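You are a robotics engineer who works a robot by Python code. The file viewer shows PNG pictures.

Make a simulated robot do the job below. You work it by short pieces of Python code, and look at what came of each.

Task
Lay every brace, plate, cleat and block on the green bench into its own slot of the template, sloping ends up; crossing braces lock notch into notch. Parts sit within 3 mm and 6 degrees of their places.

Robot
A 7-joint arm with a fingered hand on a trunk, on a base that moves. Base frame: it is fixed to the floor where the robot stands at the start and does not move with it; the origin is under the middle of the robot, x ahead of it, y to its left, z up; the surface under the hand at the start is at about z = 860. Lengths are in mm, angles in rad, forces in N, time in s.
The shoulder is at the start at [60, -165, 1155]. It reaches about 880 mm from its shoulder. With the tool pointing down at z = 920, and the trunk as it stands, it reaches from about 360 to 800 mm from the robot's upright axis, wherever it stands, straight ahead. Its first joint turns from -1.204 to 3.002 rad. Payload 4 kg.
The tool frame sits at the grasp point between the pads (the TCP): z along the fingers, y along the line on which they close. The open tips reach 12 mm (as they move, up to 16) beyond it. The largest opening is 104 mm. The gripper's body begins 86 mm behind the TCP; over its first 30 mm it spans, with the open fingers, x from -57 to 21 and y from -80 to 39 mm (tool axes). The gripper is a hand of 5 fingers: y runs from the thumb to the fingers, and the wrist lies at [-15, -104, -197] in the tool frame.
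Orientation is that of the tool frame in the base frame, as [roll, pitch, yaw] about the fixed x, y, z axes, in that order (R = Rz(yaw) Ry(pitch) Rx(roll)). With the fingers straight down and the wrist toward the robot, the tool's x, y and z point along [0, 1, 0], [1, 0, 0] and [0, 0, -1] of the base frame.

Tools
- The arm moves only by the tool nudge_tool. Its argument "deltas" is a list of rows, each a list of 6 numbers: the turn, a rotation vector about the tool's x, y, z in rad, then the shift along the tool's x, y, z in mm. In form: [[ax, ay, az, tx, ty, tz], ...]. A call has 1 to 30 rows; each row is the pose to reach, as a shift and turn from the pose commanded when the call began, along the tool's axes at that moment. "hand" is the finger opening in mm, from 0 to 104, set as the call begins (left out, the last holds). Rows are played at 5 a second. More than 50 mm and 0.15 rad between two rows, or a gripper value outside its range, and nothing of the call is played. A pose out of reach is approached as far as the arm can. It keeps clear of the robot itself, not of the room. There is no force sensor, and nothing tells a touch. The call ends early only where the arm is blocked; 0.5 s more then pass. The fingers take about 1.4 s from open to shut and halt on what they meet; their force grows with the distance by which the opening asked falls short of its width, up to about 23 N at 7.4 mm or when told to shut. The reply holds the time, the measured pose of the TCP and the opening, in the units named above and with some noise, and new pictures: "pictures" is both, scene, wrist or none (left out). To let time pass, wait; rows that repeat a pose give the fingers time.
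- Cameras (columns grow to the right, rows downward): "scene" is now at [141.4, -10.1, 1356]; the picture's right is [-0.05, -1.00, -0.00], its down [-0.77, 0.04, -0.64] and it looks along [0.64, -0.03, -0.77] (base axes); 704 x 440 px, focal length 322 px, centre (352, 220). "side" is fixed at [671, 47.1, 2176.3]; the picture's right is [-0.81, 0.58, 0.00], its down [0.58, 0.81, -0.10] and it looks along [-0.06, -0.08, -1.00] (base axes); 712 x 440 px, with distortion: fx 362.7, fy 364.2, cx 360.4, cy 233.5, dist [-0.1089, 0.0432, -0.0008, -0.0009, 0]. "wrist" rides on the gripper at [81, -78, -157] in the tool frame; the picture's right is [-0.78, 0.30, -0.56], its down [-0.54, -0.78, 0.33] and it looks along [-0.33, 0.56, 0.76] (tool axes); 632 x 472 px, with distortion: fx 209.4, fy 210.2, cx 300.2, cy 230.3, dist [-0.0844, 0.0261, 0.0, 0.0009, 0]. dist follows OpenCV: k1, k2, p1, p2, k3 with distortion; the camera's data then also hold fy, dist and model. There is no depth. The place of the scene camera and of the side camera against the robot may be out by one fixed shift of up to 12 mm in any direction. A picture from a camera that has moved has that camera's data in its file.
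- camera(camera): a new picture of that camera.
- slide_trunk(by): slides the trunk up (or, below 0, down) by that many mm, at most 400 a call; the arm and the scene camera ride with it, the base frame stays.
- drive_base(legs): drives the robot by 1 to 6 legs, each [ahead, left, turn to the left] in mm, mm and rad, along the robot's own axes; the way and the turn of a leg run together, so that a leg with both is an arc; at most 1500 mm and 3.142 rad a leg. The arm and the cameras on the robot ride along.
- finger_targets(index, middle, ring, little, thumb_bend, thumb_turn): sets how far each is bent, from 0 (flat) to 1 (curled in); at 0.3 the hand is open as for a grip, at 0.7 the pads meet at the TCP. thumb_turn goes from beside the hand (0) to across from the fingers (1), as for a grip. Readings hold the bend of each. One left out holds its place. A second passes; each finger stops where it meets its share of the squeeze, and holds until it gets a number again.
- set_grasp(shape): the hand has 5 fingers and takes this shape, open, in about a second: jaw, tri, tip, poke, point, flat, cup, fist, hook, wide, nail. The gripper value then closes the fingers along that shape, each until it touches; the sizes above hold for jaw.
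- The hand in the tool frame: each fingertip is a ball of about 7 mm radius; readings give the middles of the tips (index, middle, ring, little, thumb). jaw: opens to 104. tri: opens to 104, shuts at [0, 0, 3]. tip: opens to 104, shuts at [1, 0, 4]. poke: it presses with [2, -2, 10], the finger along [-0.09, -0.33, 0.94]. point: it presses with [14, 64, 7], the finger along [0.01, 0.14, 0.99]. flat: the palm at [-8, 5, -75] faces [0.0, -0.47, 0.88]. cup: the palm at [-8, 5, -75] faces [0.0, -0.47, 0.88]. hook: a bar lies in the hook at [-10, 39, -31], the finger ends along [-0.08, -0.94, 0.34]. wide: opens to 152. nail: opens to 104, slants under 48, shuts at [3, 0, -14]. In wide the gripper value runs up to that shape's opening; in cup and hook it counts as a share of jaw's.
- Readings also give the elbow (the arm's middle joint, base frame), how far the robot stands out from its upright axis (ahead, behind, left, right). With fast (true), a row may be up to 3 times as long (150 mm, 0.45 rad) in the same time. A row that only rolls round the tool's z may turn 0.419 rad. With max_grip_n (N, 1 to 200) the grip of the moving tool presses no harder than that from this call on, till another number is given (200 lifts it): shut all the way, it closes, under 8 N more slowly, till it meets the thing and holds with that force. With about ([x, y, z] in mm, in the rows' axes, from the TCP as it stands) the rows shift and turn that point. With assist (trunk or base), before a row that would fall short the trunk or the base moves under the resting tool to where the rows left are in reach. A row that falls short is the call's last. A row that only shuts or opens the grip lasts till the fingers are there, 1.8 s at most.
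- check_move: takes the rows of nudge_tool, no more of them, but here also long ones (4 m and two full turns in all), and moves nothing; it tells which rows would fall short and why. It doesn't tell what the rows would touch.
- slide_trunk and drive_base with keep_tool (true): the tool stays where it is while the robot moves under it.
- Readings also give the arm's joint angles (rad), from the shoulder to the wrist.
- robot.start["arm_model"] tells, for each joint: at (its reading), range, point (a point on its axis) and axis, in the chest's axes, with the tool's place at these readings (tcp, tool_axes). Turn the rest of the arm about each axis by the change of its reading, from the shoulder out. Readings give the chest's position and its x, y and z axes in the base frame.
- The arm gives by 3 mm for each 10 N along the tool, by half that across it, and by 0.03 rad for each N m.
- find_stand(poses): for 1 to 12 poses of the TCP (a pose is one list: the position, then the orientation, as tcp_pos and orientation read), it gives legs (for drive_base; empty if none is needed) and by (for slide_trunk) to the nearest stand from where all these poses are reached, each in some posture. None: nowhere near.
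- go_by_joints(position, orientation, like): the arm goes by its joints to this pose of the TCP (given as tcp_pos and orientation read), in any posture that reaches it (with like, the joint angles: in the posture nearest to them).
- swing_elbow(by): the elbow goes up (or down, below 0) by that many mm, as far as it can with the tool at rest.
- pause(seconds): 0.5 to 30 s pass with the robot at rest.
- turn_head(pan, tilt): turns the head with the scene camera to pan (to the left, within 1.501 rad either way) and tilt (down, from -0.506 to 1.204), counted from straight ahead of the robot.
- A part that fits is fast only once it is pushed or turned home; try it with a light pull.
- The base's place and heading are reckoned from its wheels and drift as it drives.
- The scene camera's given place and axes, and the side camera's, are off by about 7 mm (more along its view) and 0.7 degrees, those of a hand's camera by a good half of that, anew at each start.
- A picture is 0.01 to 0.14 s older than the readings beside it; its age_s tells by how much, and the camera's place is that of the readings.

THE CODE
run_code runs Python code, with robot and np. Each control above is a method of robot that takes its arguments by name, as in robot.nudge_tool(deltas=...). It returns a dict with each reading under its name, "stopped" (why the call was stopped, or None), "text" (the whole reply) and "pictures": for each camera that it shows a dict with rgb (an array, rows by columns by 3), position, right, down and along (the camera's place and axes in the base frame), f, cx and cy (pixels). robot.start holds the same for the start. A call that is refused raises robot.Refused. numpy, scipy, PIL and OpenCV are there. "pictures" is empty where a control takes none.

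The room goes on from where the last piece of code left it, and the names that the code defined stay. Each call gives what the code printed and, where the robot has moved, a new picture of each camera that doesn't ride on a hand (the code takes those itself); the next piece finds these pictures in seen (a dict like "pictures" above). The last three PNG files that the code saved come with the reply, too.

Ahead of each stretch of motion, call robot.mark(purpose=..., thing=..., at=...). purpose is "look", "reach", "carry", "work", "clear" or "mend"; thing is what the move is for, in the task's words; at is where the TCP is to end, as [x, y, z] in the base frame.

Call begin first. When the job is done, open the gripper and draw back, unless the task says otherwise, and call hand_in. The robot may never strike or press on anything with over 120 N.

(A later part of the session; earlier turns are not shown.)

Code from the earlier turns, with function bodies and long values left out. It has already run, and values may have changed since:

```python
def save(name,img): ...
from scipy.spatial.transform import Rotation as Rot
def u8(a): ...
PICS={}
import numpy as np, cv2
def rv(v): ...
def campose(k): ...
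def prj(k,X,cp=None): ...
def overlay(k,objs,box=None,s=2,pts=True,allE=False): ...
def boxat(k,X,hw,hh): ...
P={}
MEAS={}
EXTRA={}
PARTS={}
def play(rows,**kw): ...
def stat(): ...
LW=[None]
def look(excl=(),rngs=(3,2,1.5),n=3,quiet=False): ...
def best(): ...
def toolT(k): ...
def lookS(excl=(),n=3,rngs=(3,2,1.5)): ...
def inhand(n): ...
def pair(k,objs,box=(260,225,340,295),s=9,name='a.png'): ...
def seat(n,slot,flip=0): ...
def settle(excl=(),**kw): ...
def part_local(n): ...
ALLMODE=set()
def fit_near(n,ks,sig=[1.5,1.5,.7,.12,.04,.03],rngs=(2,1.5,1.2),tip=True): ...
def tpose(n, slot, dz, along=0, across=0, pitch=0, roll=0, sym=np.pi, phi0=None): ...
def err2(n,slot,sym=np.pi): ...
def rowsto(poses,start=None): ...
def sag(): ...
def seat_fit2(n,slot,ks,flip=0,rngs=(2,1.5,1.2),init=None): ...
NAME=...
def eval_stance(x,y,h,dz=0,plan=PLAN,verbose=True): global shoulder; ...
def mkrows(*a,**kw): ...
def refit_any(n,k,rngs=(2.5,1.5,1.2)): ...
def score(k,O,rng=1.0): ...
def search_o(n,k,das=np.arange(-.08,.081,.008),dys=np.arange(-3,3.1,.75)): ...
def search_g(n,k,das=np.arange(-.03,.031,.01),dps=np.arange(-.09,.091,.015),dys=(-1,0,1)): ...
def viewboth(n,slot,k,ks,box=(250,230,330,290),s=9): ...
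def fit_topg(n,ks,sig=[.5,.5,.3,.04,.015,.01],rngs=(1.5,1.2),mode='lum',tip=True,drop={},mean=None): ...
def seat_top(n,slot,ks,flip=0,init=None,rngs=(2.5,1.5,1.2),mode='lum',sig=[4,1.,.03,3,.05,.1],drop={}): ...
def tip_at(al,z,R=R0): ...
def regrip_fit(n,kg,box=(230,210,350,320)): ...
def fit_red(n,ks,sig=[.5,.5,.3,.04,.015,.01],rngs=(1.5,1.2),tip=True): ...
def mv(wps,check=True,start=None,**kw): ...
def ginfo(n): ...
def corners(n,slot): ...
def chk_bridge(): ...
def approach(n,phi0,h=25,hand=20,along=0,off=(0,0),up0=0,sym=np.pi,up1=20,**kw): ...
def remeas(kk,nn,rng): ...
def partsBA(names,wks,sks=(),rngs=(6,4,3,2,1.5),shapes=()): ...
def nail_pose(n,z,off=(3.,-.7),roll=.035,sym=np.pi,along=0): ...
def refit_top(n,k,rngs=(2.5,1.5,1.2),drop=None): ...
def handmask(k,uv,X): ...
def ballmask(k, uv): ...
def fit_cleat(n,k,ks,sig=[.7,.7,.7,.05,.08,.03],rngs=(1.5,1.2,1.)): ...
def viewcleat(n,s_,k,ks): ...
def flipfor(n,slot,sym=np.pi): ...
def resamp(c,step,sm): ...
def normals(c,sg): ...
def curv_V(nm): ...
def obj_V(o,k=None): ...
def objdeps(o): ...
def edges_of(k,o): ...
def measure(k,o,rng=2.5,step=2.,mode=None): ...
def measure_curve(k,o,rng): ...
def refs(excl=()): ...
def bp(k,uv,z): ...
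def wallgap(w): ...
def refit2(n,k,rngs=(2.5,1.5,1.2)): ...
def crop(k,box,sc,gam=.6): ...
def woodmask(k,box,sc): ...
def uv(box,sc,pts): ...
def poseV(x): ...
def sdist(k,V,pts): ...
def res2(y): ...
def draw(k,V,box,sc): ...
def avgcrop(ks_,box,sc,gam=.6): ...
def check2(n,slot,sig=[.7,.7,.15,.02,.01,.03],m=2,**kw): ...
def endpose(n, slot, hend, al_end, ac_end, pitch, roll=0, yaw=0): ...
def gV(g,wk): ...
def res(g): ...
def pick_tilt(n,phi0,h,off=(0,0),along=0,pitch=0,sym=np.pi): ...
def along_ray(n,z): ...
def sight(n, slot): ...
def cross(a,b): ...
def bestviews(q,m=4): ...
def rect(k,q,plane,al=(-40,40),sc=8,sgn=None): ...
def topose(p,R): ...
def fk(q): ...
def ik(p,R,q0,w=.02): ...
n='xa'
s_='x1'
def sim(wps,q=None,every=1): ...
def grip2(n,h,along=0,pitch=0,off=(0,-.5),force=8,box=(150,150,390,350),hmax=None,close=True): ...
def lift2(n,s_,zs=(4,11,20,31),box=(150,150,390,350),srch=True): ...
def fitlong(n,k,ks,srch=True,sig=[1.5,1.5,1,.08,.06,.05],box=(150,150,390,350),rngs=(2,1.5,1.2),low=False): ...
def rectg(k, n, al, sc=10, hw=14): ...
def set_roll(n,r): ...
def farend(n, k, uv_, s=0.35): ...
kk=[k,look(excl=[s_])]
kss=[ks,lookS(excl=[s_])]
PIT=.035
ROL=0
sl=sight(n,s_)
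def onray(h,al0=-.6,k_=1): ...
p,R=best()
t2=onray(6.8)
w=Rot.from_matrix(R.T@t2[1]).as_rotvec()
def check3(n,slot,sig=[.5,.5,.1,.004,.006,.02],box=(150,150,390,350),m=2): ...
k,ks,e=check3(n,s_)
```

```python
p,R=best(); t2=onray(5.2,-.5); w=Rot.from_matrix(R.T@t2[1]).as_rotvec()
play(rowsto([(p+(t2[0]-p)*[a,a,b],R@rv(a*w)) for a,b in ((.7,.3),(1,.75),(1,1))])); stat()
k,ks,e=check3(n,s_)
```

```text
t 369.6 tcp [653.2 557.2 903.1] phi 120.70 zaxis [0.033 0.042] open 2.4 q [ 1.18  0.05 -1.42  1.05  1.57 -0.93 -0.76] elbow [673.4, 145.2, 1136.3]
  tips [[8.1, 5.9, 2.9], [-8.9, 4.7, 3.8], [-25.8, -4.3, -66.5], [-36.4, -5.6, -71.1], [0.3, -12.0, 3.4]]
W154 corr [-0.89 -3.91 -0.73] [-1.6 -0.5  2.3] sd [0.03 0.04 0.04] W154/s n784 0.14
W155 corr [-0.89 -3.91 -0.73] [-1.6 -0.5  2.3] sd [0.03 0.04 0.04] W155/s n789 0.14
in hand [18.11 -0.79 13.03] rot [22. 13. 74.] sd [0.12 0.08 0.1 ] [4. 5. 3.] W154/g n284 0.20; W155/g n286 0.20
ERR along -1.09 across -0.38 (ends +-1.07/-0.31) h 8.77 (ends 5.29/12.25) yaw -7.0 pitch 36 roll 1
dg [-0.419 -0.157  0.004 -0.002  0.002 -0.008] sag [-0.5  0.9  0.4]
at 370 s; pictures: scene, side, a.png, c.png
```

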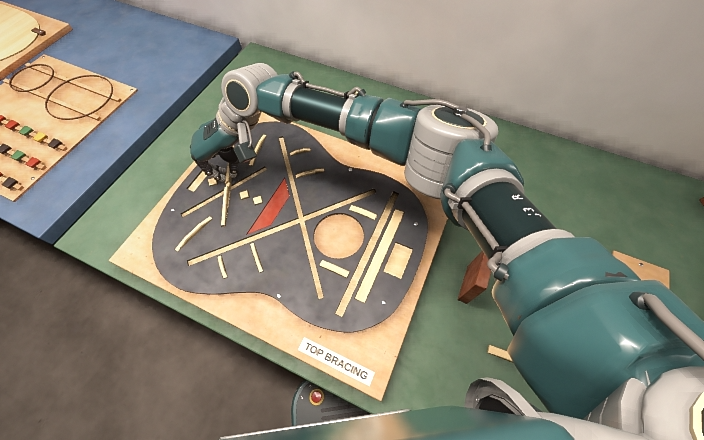

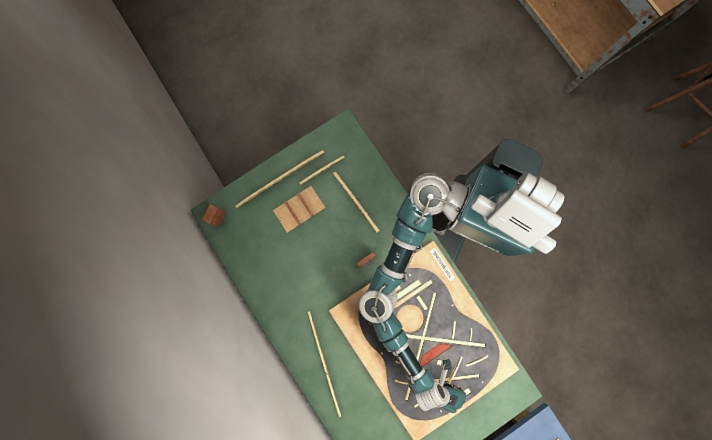

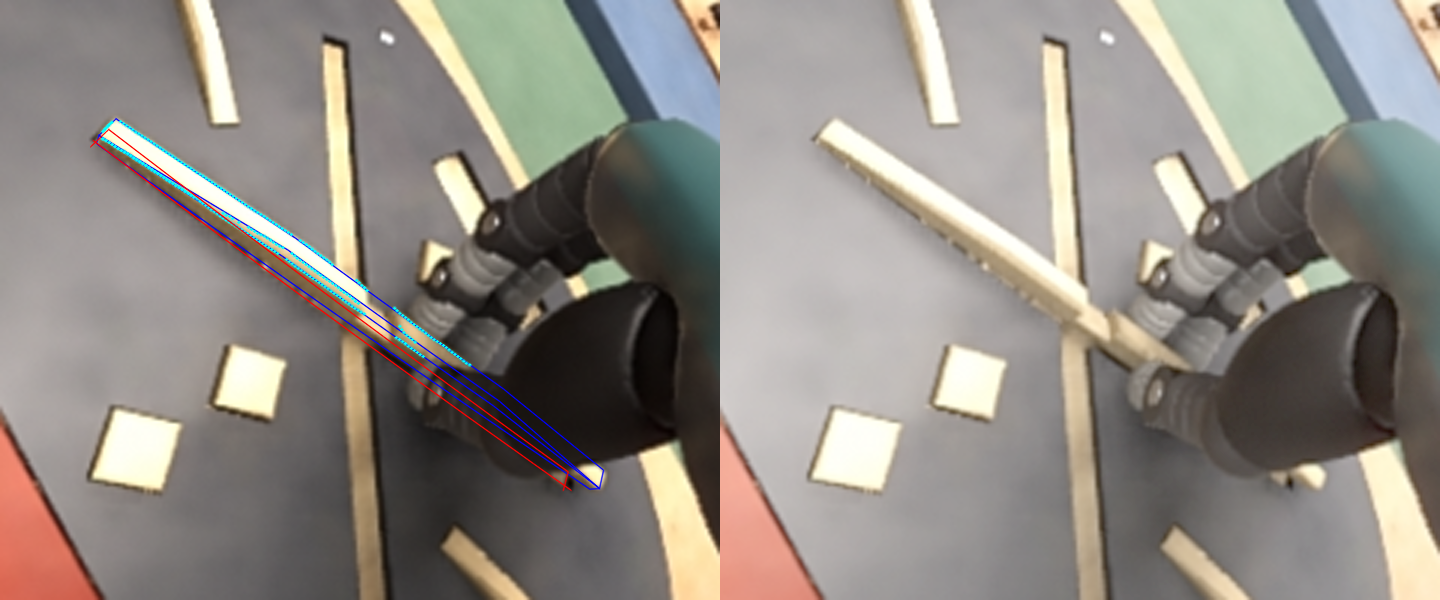

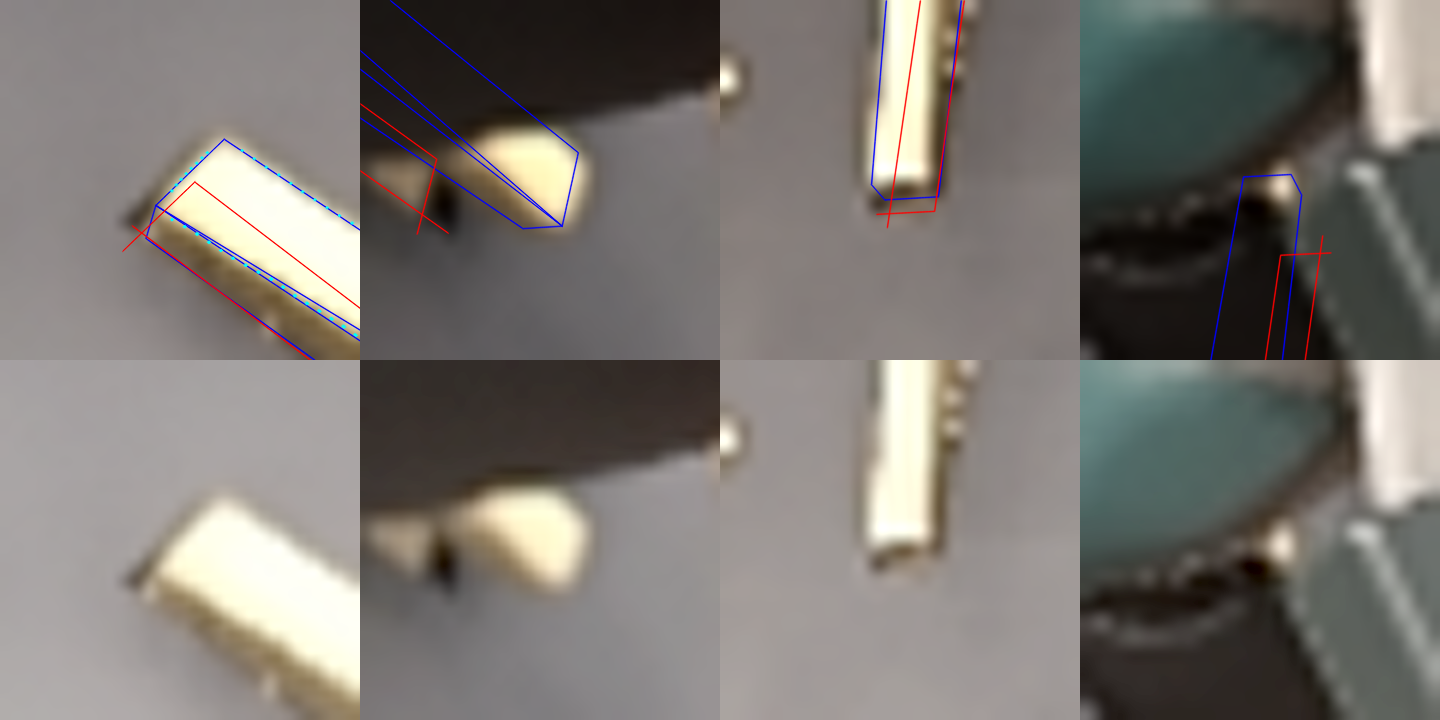

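```python
p,R=best(); t2=onray(4.4,-.6); t3=onray(3.2,-.6); t4=endpose(n,s_,2.0,-.3,.5,PIT,ROL)
play(rowsto([t2,t3,t4])); stat()
k,ks,e=check3(n,s_)
```

```text
t 370.9 tcp [652.1 555.2 901.2] phi 120.08 zaxis [0.032 0.042] open 1.1 q [ 1.18  0.05 -1.43  1.05  1.56 -0.92 -0.74] elbow [672.5, 148.8, 1132.0]
  tips [[9.9, 5.3, 4.1], [-8.9, 4.7, 3.8], [-25.8, -4.3, -66.5], [-36.4, -5.6, -71.1], [0.3, -12.0, 3.4]]
W156 corr [-2.15 -2.97 -1.39] [-2.7 -0.6  2.6] sd [0.03 0.04 0.04] W156/s n745 0.13
W157 corr [-2.16 -2.97 -1.37] [-2.6 -0.6  2.7] sd [0.03 0.04 0.04] W157/s n691 0.15
in hand [18.49 -1.52 13.02] rot [18. 19. 59.] sd [0.12 0.08 0.1 ] [4. 5. 3.] W156/g n295 0.19; W157/g n284 0.24
ERR along -0.14 across -0.43 (ends +-1.78/-0.92) h 5.85 (ends 3.17/8.53) yaw -13.8 pitch 27 roll -3
dg [ 0.373 -0.727 -0.012 -0.004  0.006 -0.015] sag [-0.5 -1.4  2. ]
at 371 s; pictures: scene, side, a.png, c.png
```

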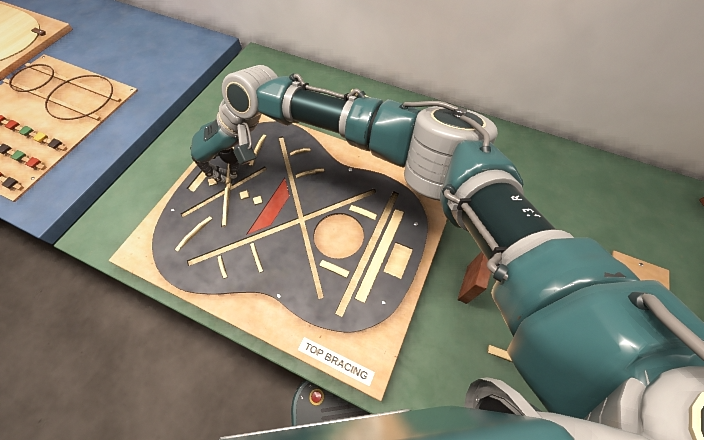

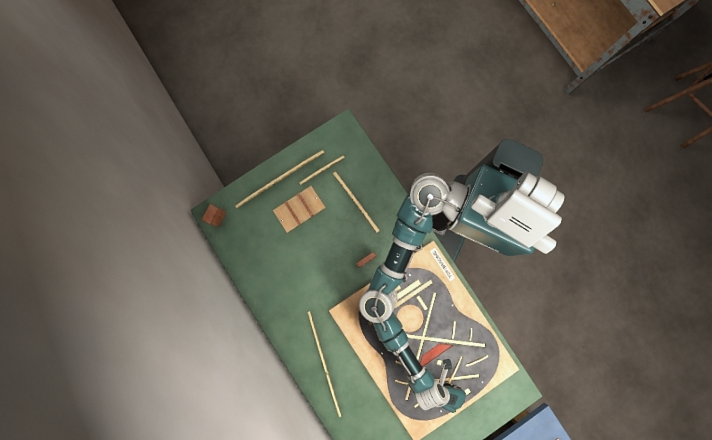

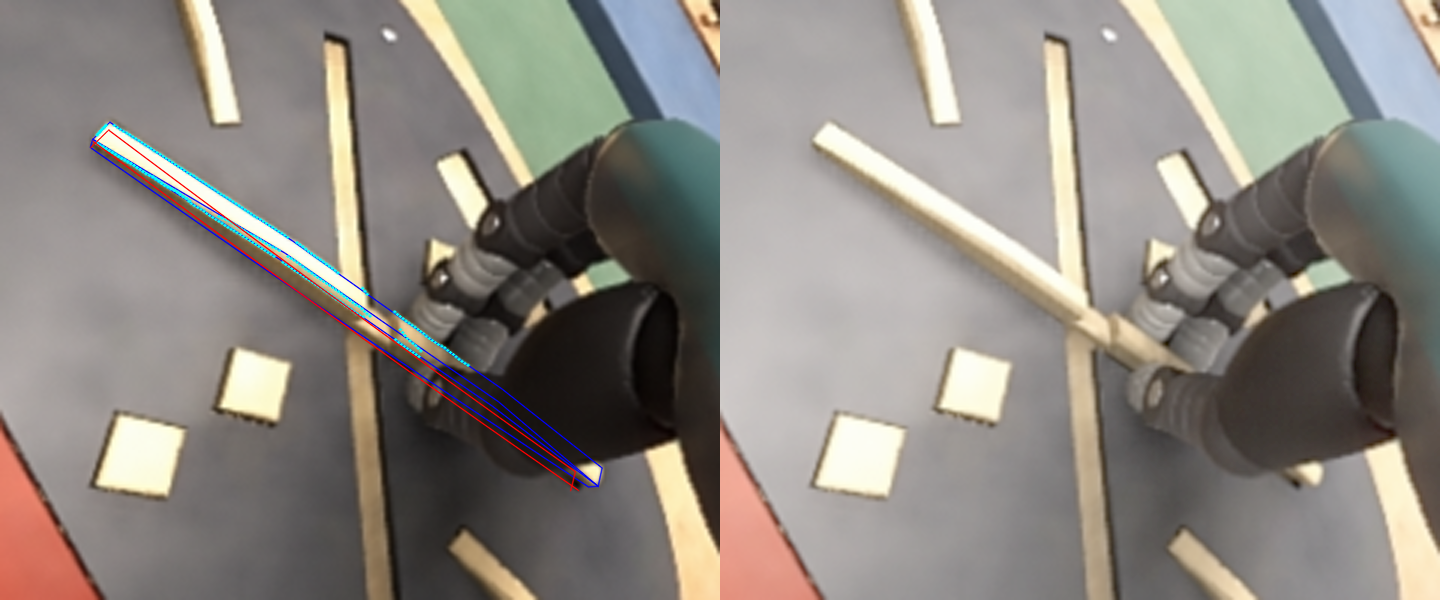

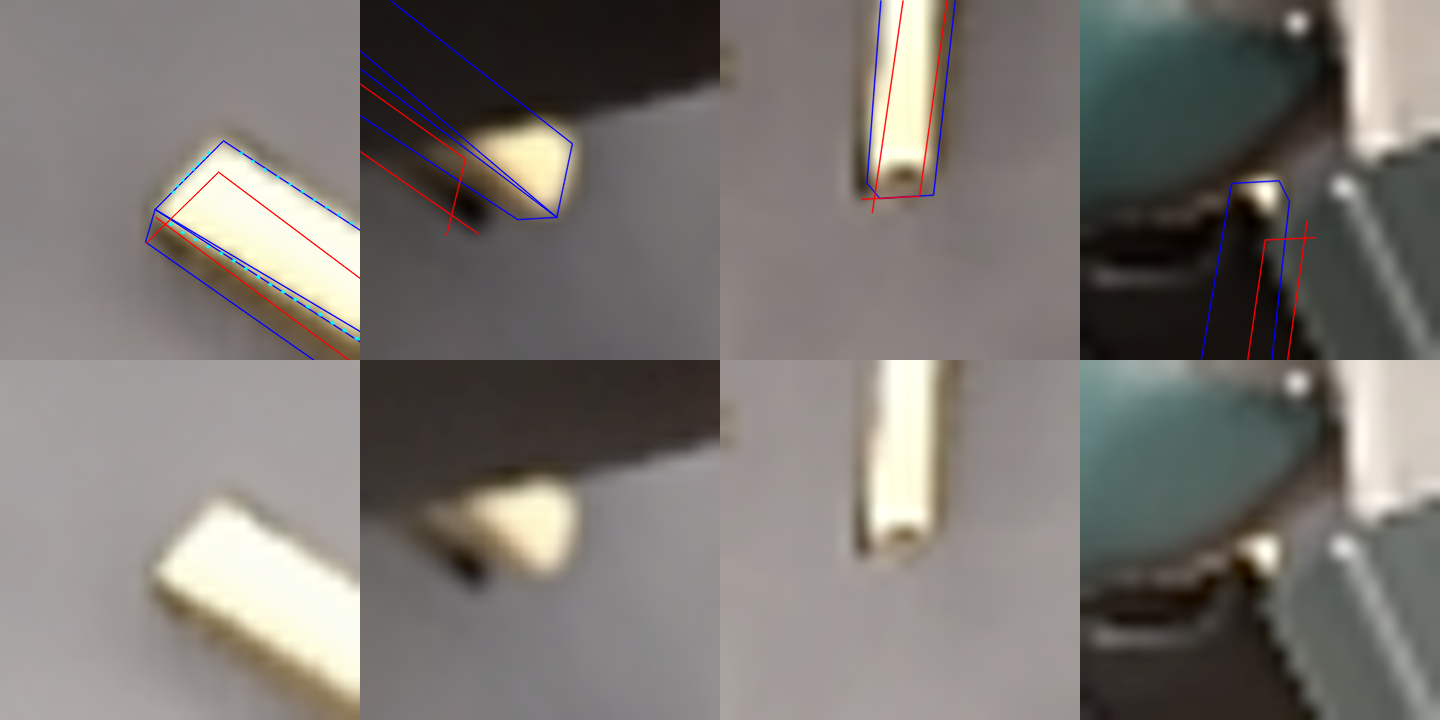

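```python
def endpose(n,slot,hend,al_end,ac_end,pitch,roll=0,yaw=0):
    L=P['s_'+slot][3]/2-.3
    p,R=tpose(n,slot,hend+L*np.sin(pitch),al_end+L*(1-np.cos(pitch)),ac_end-L*yaw,pitch,roll)
    Rg,tg=inhand(n); c=p+R@tg; Q=rv(np.array([0,0,-yaw])); return c-Q@R@tg,Q@R
PIT=.036
t1=endpose(n,s_,2.9,-.5,-.6,PIT,.04,-.005); t2=endpose(n,s_,2.6,-.5,.4,PIT,.04,.003); t3=endpose(n,s_,2.3,-.5,1.0,PIT,.04,.008)
p,R=best(); print(t3[0]-p)
play(rowsto([t1,t2,t3])); stat()
k,ks,e=check3(n,s_)
```

```text
[-0.157  0.853  0.006]
t 372.2 tcp [651.2 556.4 899.7] phi 118.91 zaxis [0.06  0.004] open 1.1 q [ 1.2   0.03 -1.45  1.05  1.52 -0.93 -0.68] elbow [672.1, 151.6, 1140.2]
  tips [[9.9, 5.3, 4.1], [-8.9, 4.7, 3.8], [-25.8, -4.3, -66.5], [-36.4, -5.6, -71.1], [0.3, -12.0, 3.4]]
W158 corr [-1.52 -3.73 -0.89] [-1.1 -0.5  0.7] sd [0.03 0.04 0.04] W158/s n773 0.13
W159 corr [-1.54 -3.74 -0.88] [-1.2 -0.6  0.7] sd [0.03 0.04 0.05] W159/s n720 0.14
in hand [17.81 -1.89 13.02] rot [16. 20. 49.] sd [0.12 0.08 0.1 ] [4. 5. 3.] W158/g n292 0.17; W159/g n268 0.20
ERR along -0.81 across -0.05 (ends +-0.38/-0.28) h 5.05 (ends 1.63/8.47) yaw -3.4 pitch 35 roll 41
dg [-0.672 -0.369  0.004 -0.002  0.001 -0.01 ] sag [-1.4 -1.1  0.1]
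at 373 s; pictures: scene, side, a.png, c.png
```

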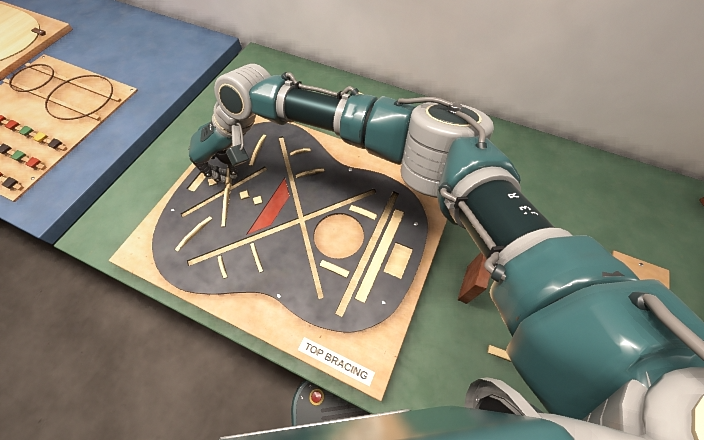

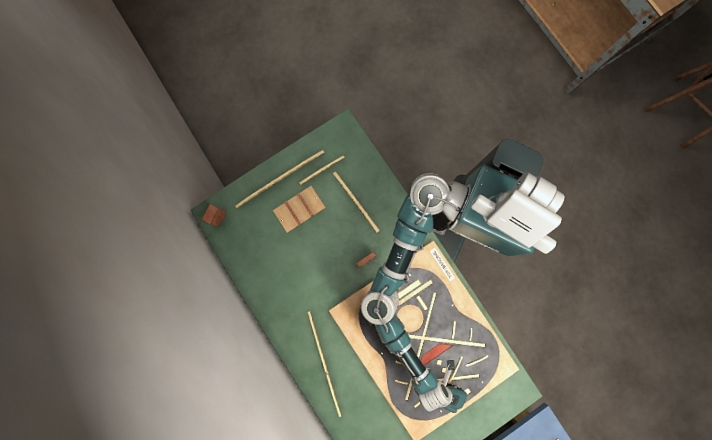

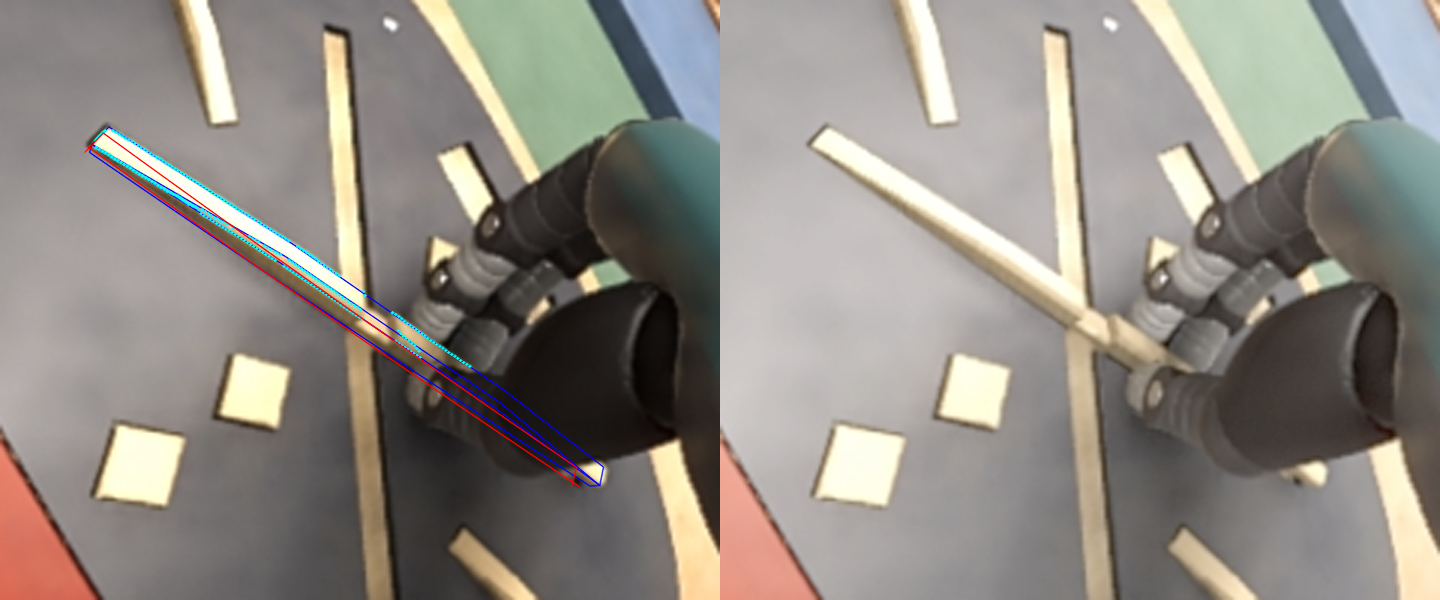

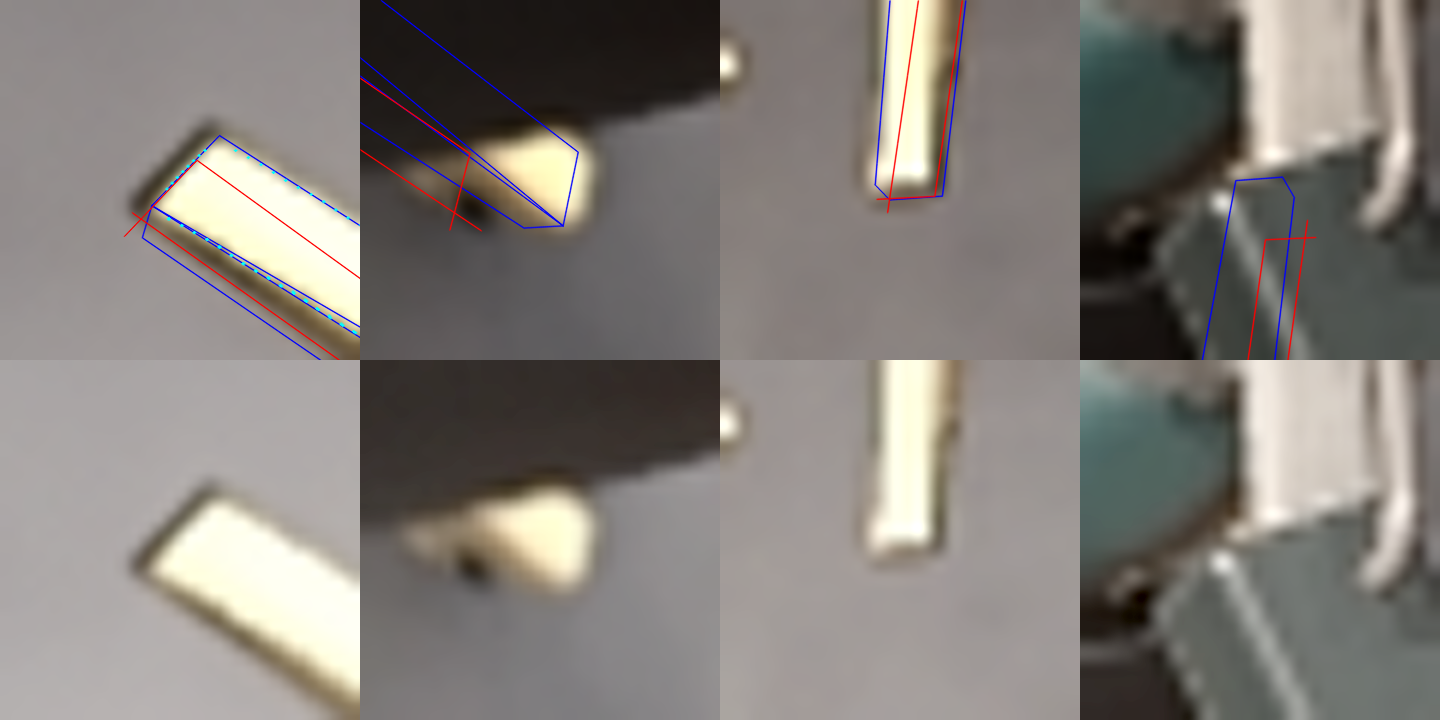

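```python
t1=endpose(n,s_,1.7,-.2,0,.03,.025,0); t2=endpose(n,s_,1.7,0.05,0,.026,.01,0)
play(rowsto([t1,t2])); stat()
k,ks,e=check3(n,s_)
```

```text
t 373.4 tcp [651.8 556.9 899.8] phi 118.94 zaxis [0.041 0.026] open 2.7 q [ 1.18  0.04 -1.44  1.06  1.54 -0.92 -0.7 ] elbow [668.8, 147.8, 1136.0]
  tips [[7.5, 5.8, 3.0], [-8.9, 4.7, 3.8], [-25.8, -4.3, -66.5], [-36.4, -5.6, -71.1], [0.3, -12.0, 3.4]]
W160 corr [-0.73 -3.45 -1.53] [-1.7 -0.3  0. ] sd [0.03 0.04 0.04] W160/s n752 0.13
W161 corr [-0.75 -3.46 -1.51] [-1.5 -0.4  0.1] sd [0.03 0.04 0.05] W161/s n686 0.15
in hand [18.16 -1.2  13.  ] rot [15. 25. 57.] sd [0.13 0.08 0.1 ] [4. 6. 3.] W160/g n213 0.35; W161/g n206 0.41
ERR along -0.32 across 0.12 (ends +0.56/--0.33) h 4.87 (ends 2.50/7.24) yaw 4.5 pitch 24 roll 9
dg [ 0.35   0.692 -0.023 -0.001  0.005  0.008] sag [0.2 0.4 1.4]
at 374 s; pictures: scene, side, a.png, c.png
```

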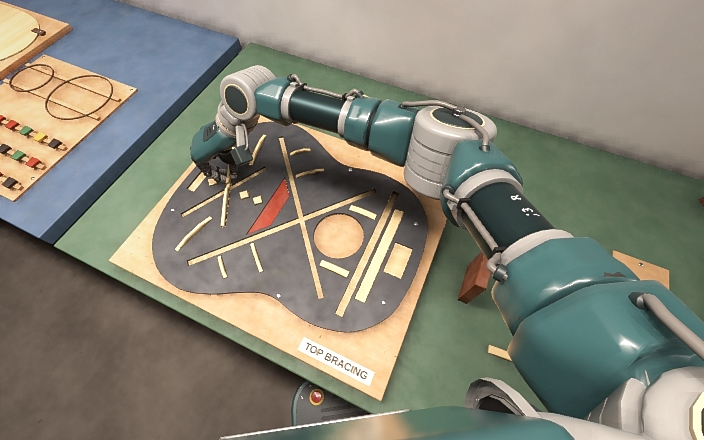

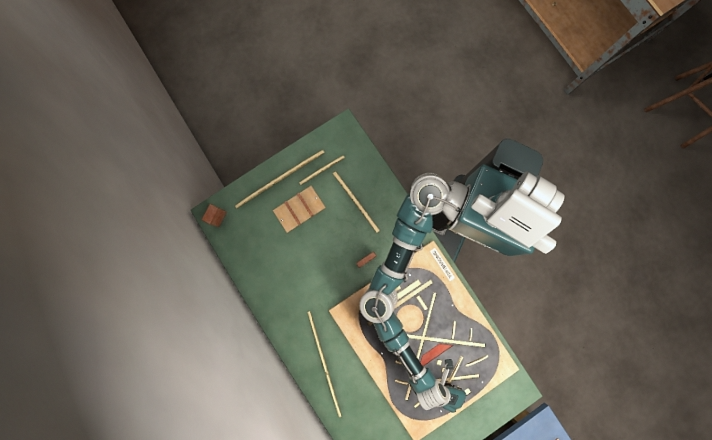

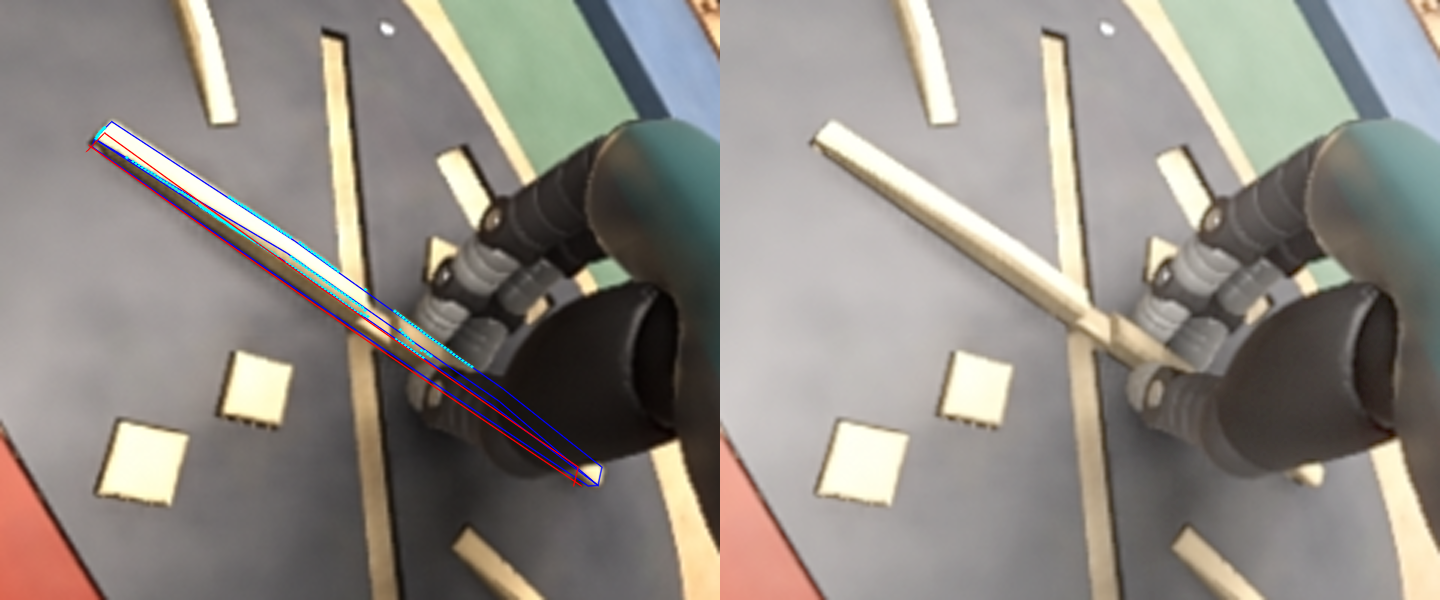

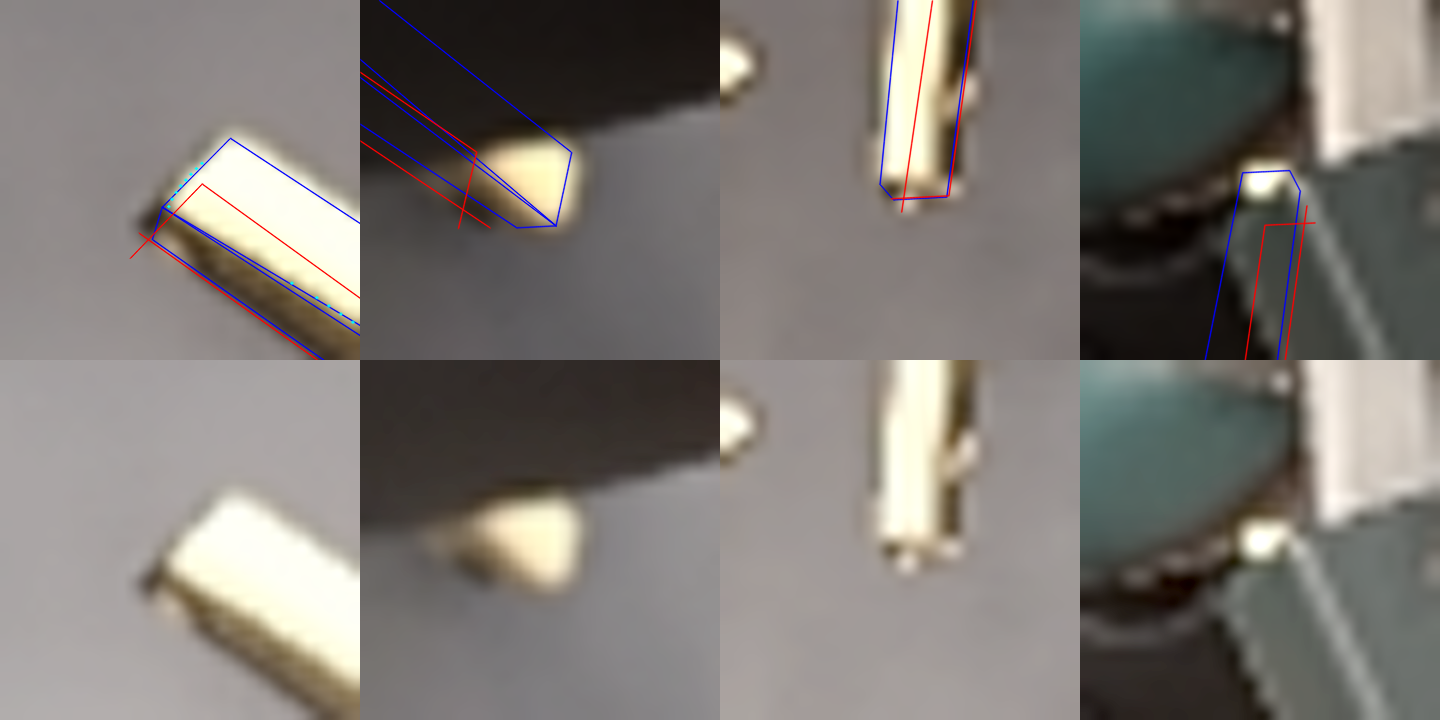

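```python
gs=P['g_'+n].copy()
fit_near(n,[k,LW[0]],sig=[.5,.7,.1,.004,.008,.02],rngs=(2.5,2,1.5,1.2),tip=False); e=err2(n,s_)
pair(k,[('g',n),('s',s_)],(175,180,245,235),10,'a.png')
save('b.png',np.vstack([np.hstack([crop(q,(255,235,335,300),9) for q in qs]) for qs in (('W154','W156'),('W158','W160'))]))
```

```text
in hand [18.06 -1.17 12.97] rot [10. 37. 56.] sd [0.12 0.08 0.1 ] [4. 7. 3.] W160/g n296 0.20; W161/g n279 0.25
ERR along -0.42 across 0.15 (ends +0.48/--0.19) h 4.90 (ends 3.78/6.03) yaw 3.4 pitch 12 roll 4
at 374 s; pictures: a.png, b.png
```

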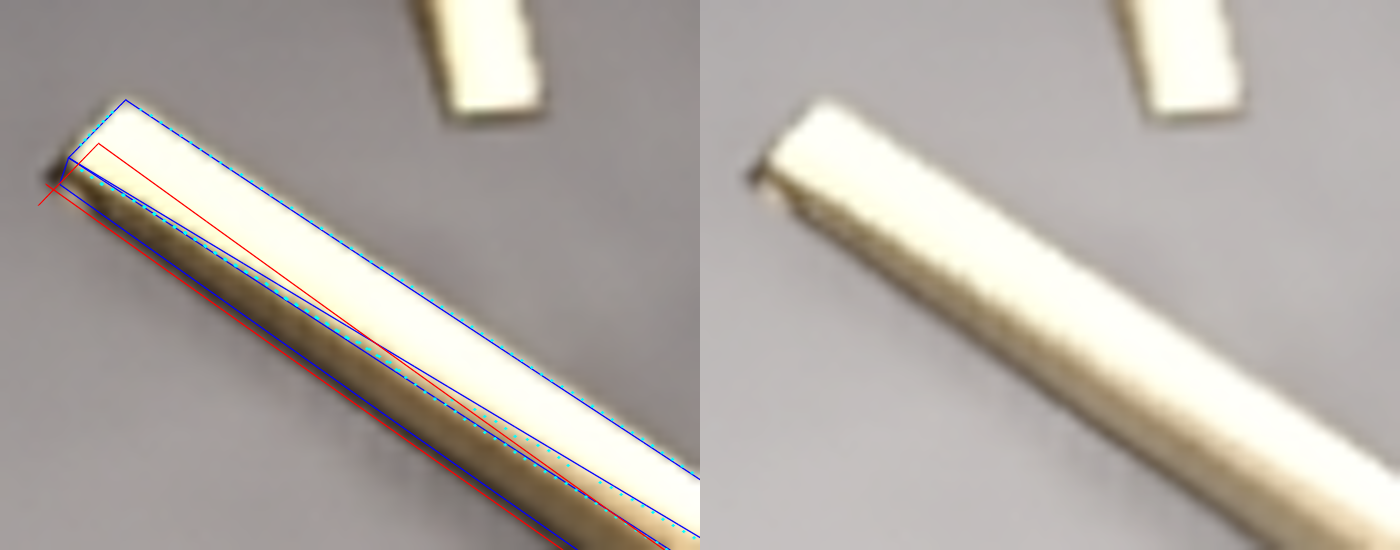

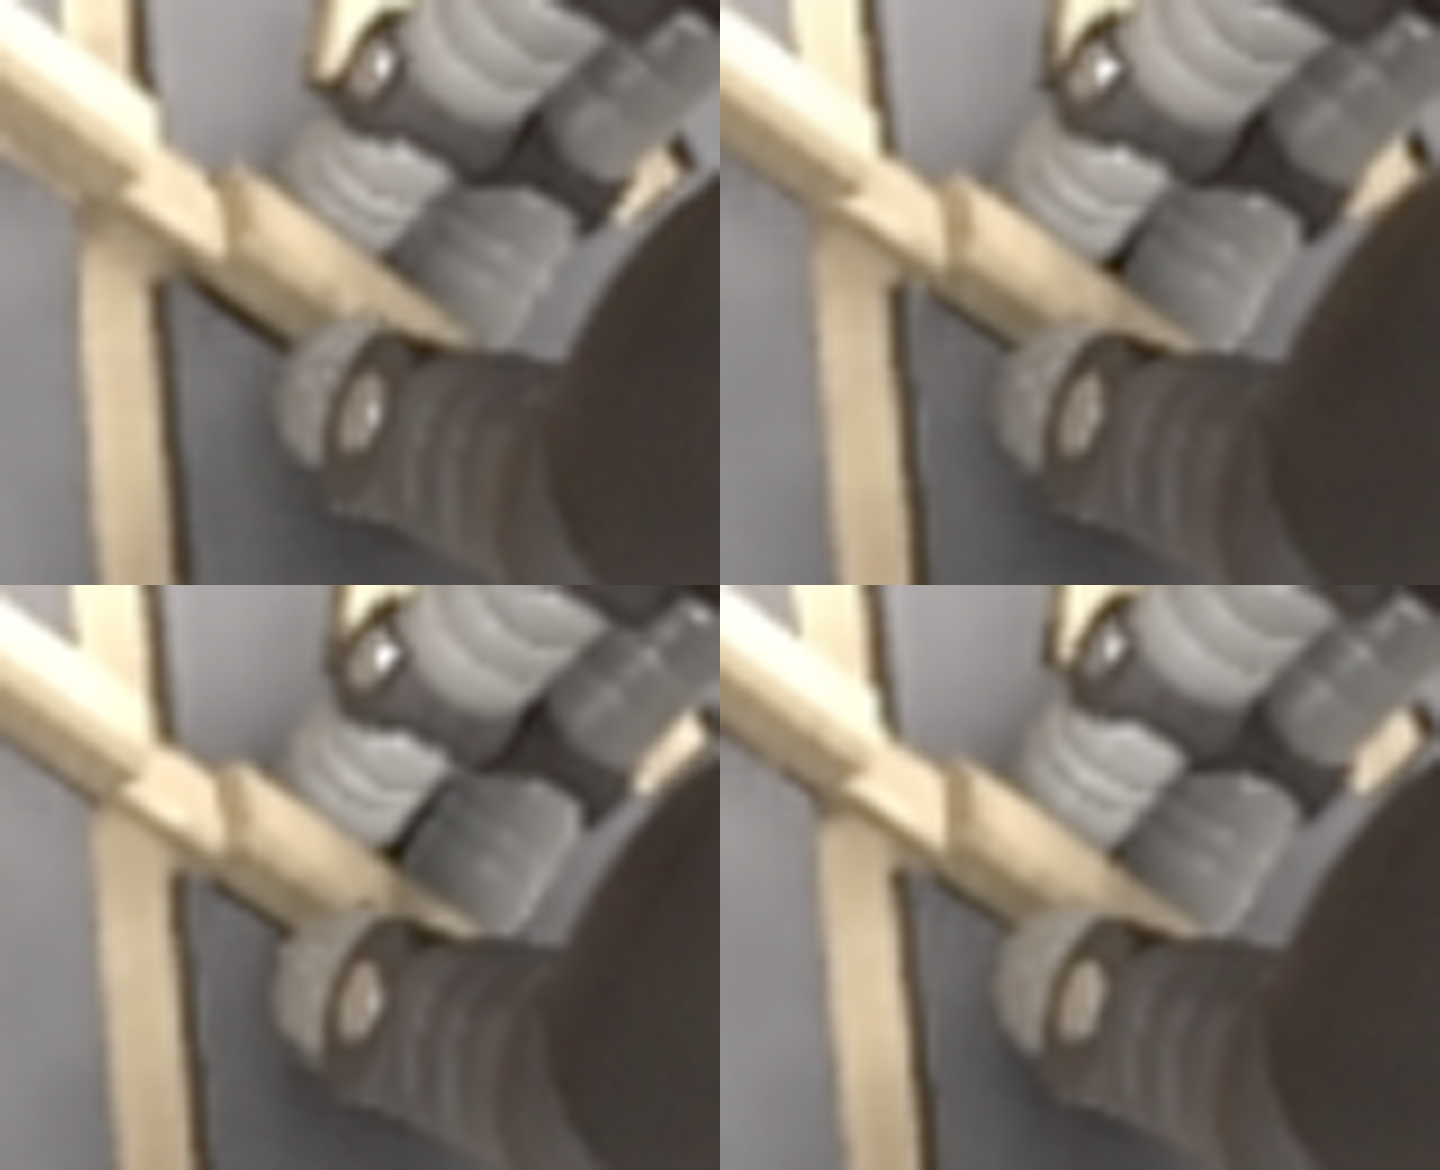

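```python
t1=endpose(n,s_,2.6,-.4,0,.026,.015,0); t2=endpose(n,s_,1.2,-.1,0.1,.04,.02,0); t3=endpose(n,s_,0.5,0.1,0.1,.047,.02,0)
p,R=best(); print(t3[0]-p)
play(rowsto([t1,t2,t3])); stat()
k,ks,e=check3(n,s_,sig=[.5,.7,.1,.004,.008,.02])
```

```text
[-1.122 -0.293  0.755]
t 374.8 tcp [651.6 555.6 899.3] phi 118.94 zaxis [0.075 0.03 ] open 2.9 q [ 1.19  0.05 -1.46  1.09  1.5  -0.9  -0.66] elbow [673.6, 149.4, 1136.2]
  tips [[7.5, 5.8, 3.0], [-8.9, 4.7, 3.8], [-25.8, -4.3, -66.5], [-36.4, -5.6, -71.1], [0.3, -12.0, 3.4]]
W162 corr [-0.49 -3.7  -1.03] [-2.3 -0.1  3. ] sd [0.03 0.05 0.04] W162/s n713 0.15
W163 corr [-0.51 -3.69 -1.02] [-2.4 -0.3  3.1] sd [0.04 0.05 0.05] W163/s n664 0.16
in hand [18.17 -1.17 12.94] rot [ 7. 50. 50.] sd [0.12 0.08 0.1 ] [4. 7. 3.] W162/g n291 0.19; W163/g n284 0.27
ERR along 0.37 across 0.45 (ends +0.15/-0.76) h 4.59 (ends 1.68/7.51) yaw -3.1 pitch 30 roll 15
dg [ 0.116  0.002 -0.029 -0.004  0.012 -0.007] sag [ 0.8 -0.3  0. ]
at 375 s; pictures: scene, side, a.png, c.png
```

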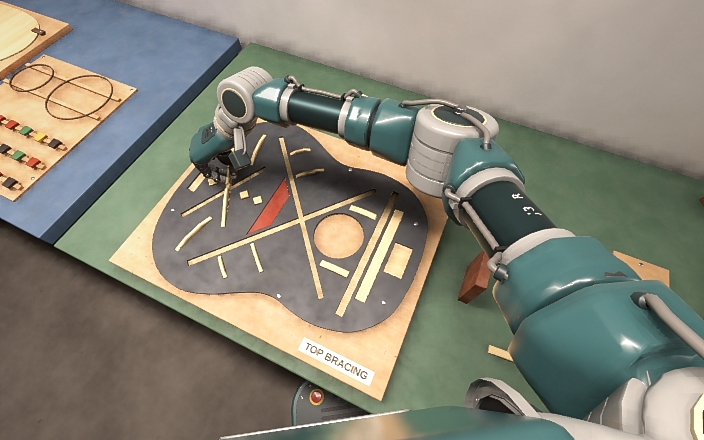

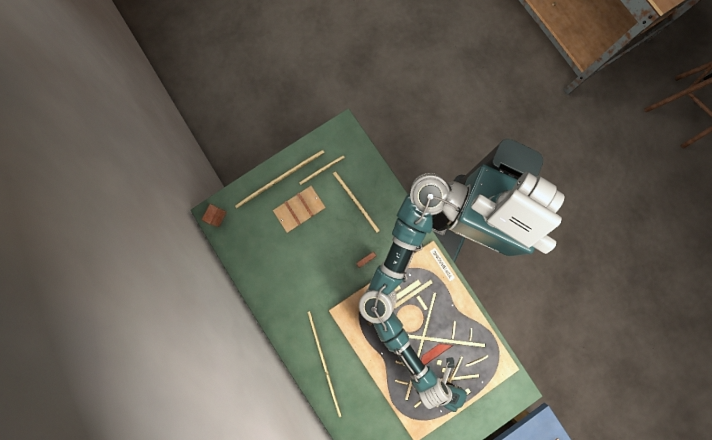

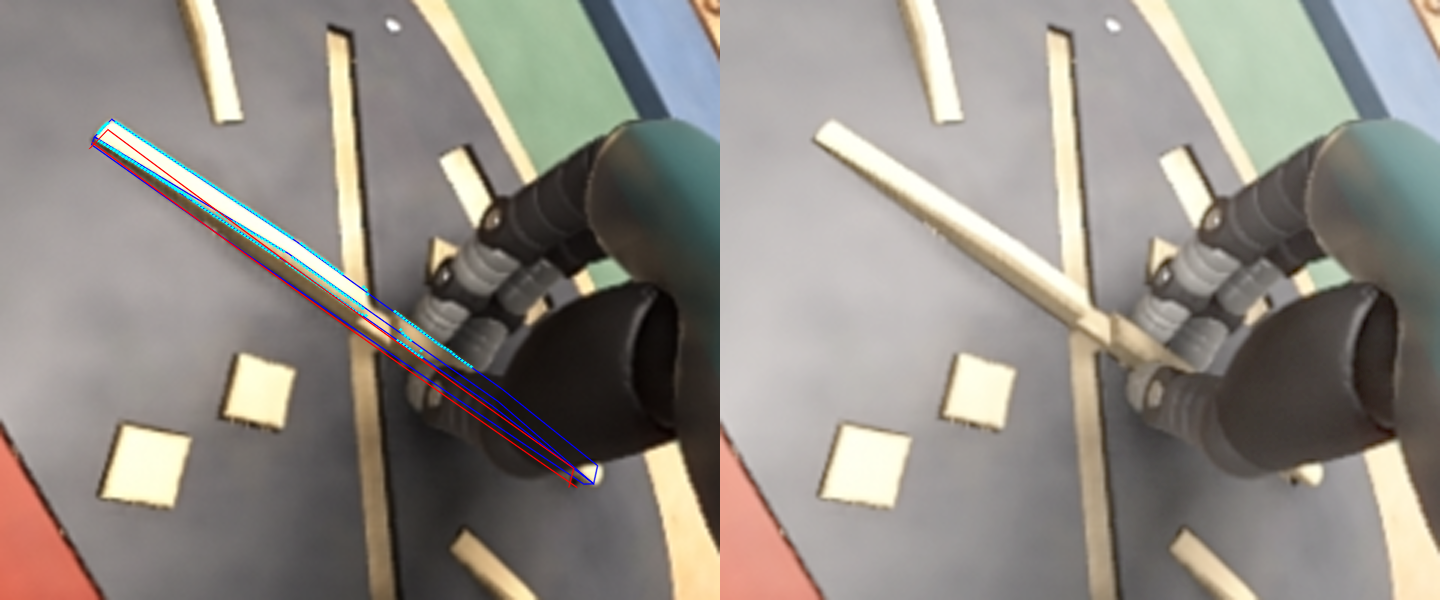

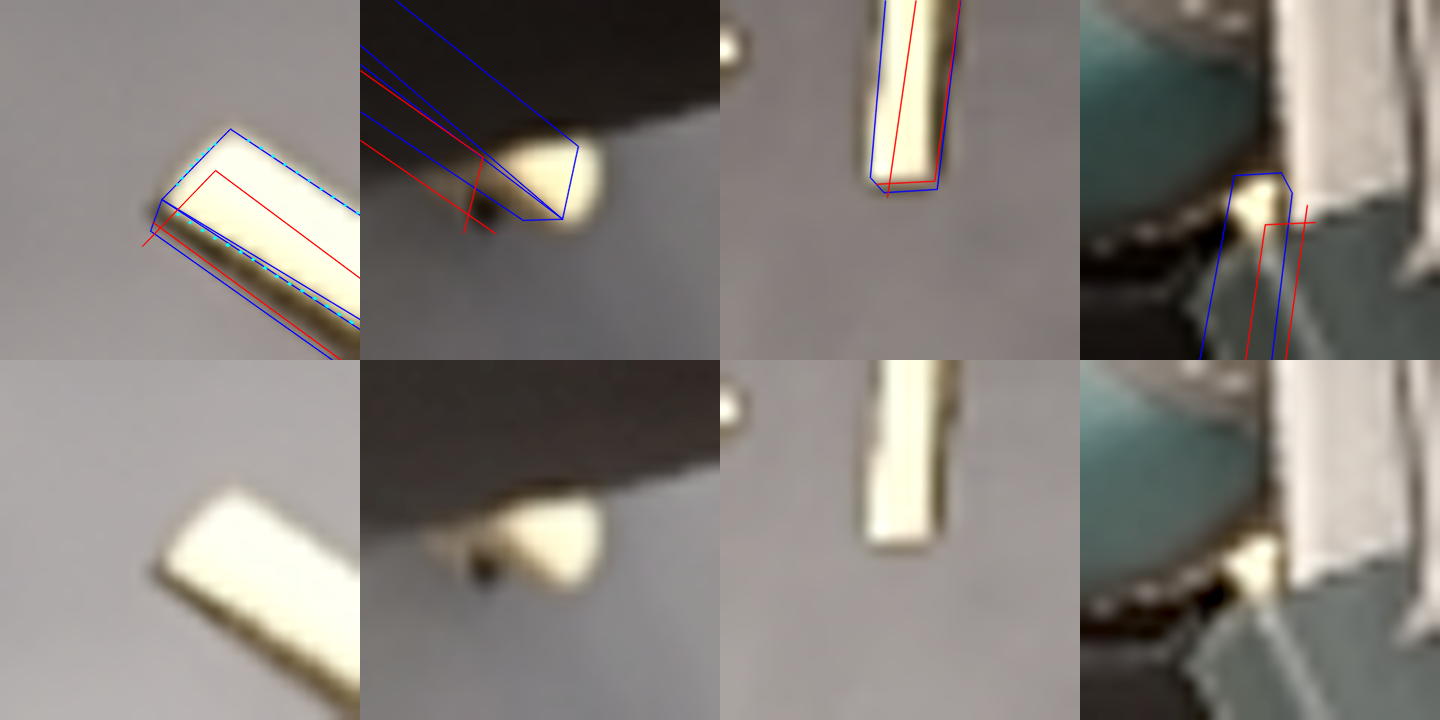

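```python
def release2(n,slot,hand,flip,box=(150,150,390,350)):
    robot.mark(purpose='clear',thing=NAME[n],at=list(best()[0]+[0,0,40]))
    play([[0,0,0,0,0,0]],hand=hand); stat(); return seatcheck(n,slot,flip,box)
def seatcheck(n,slot,flip,box=(150,150,390,350)):
    k=settle(excl=[slot]); ks=lookS(excl=[slot]); O=seat(n,slot,flip); ALLMODE.add((k,O)); ALLMODE.add((ks,O)); MEAS.pop((k,O),None)
    pair(k,[O],box,720//(box[2]-box[0])); V=obj_V(O,k); Rt,pt=toolT(k); xs=(V-pt)@Rt[:,0]; ne=V[np.argsort(-xs)[:4]].mean(0); fe=V[np.argsort(xs)[:4]].mean(0)
    def two(q,X,hh,sc):
        b=boxat(q,X,hh,hh)
        if b[0]<0 or b[1]<0 or b[2]>PICS[q]['rgb'].shape[1] or b[3]>PICS[q]['rgb'].shape[0] or b[2]-b[0]!=2*hh or b[3]-b[1]!=2*hh: return np.zeros((4*hh*sc,2*hh*sc,3),np.uint8)
        return np.vstack([overlay(q,[O],b,sc),u8(255*(overlay(q,[],b,sc)/255.)**.7)])
    save('c.png',np.hstack([two(k,ne,15,12),two(k,fe,15,12),two(ks,ne,12,15),two(ks,fe,12,15)]))
    seat_fit2(n,slot,[k,ks],flip=flip); return k,ks
k,ks=release2(n,s_,11,0)
```

```text
t 376.8 tcp [651.5 555.8 899.3] phi 118.94 zaxis [0.075 0.03 ] open 9.5 q [ 1.19  0.05 -1.46  1.09  1.5  -0.9  -0.66] elbow [672.0, 147.7, 1136.0]
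  tips [[8.8, 11.6, 4.3], [-7.5, 11.9, 4.2], [-24.5, -5.8, -59.8], [-36.1, -8.3, -64.0], [0.6, -14.7, 3.0]]
W164 corr [-0.5  -3.67 -1.  ] [-2.4 -0.4  3.2] sd [0.04 0.05 0.05] W164/s n638 0.15
SEAT xa along 0.23 across -0.51 dz 0.19 (ends 1.67 -1.29) yaw 7 roll -63 sd dz 1.27 end 2.21 W164/p n289 0.24; S110/p n123 0.41
at 377 s; pictures: scene, side, a.png, c.png
```

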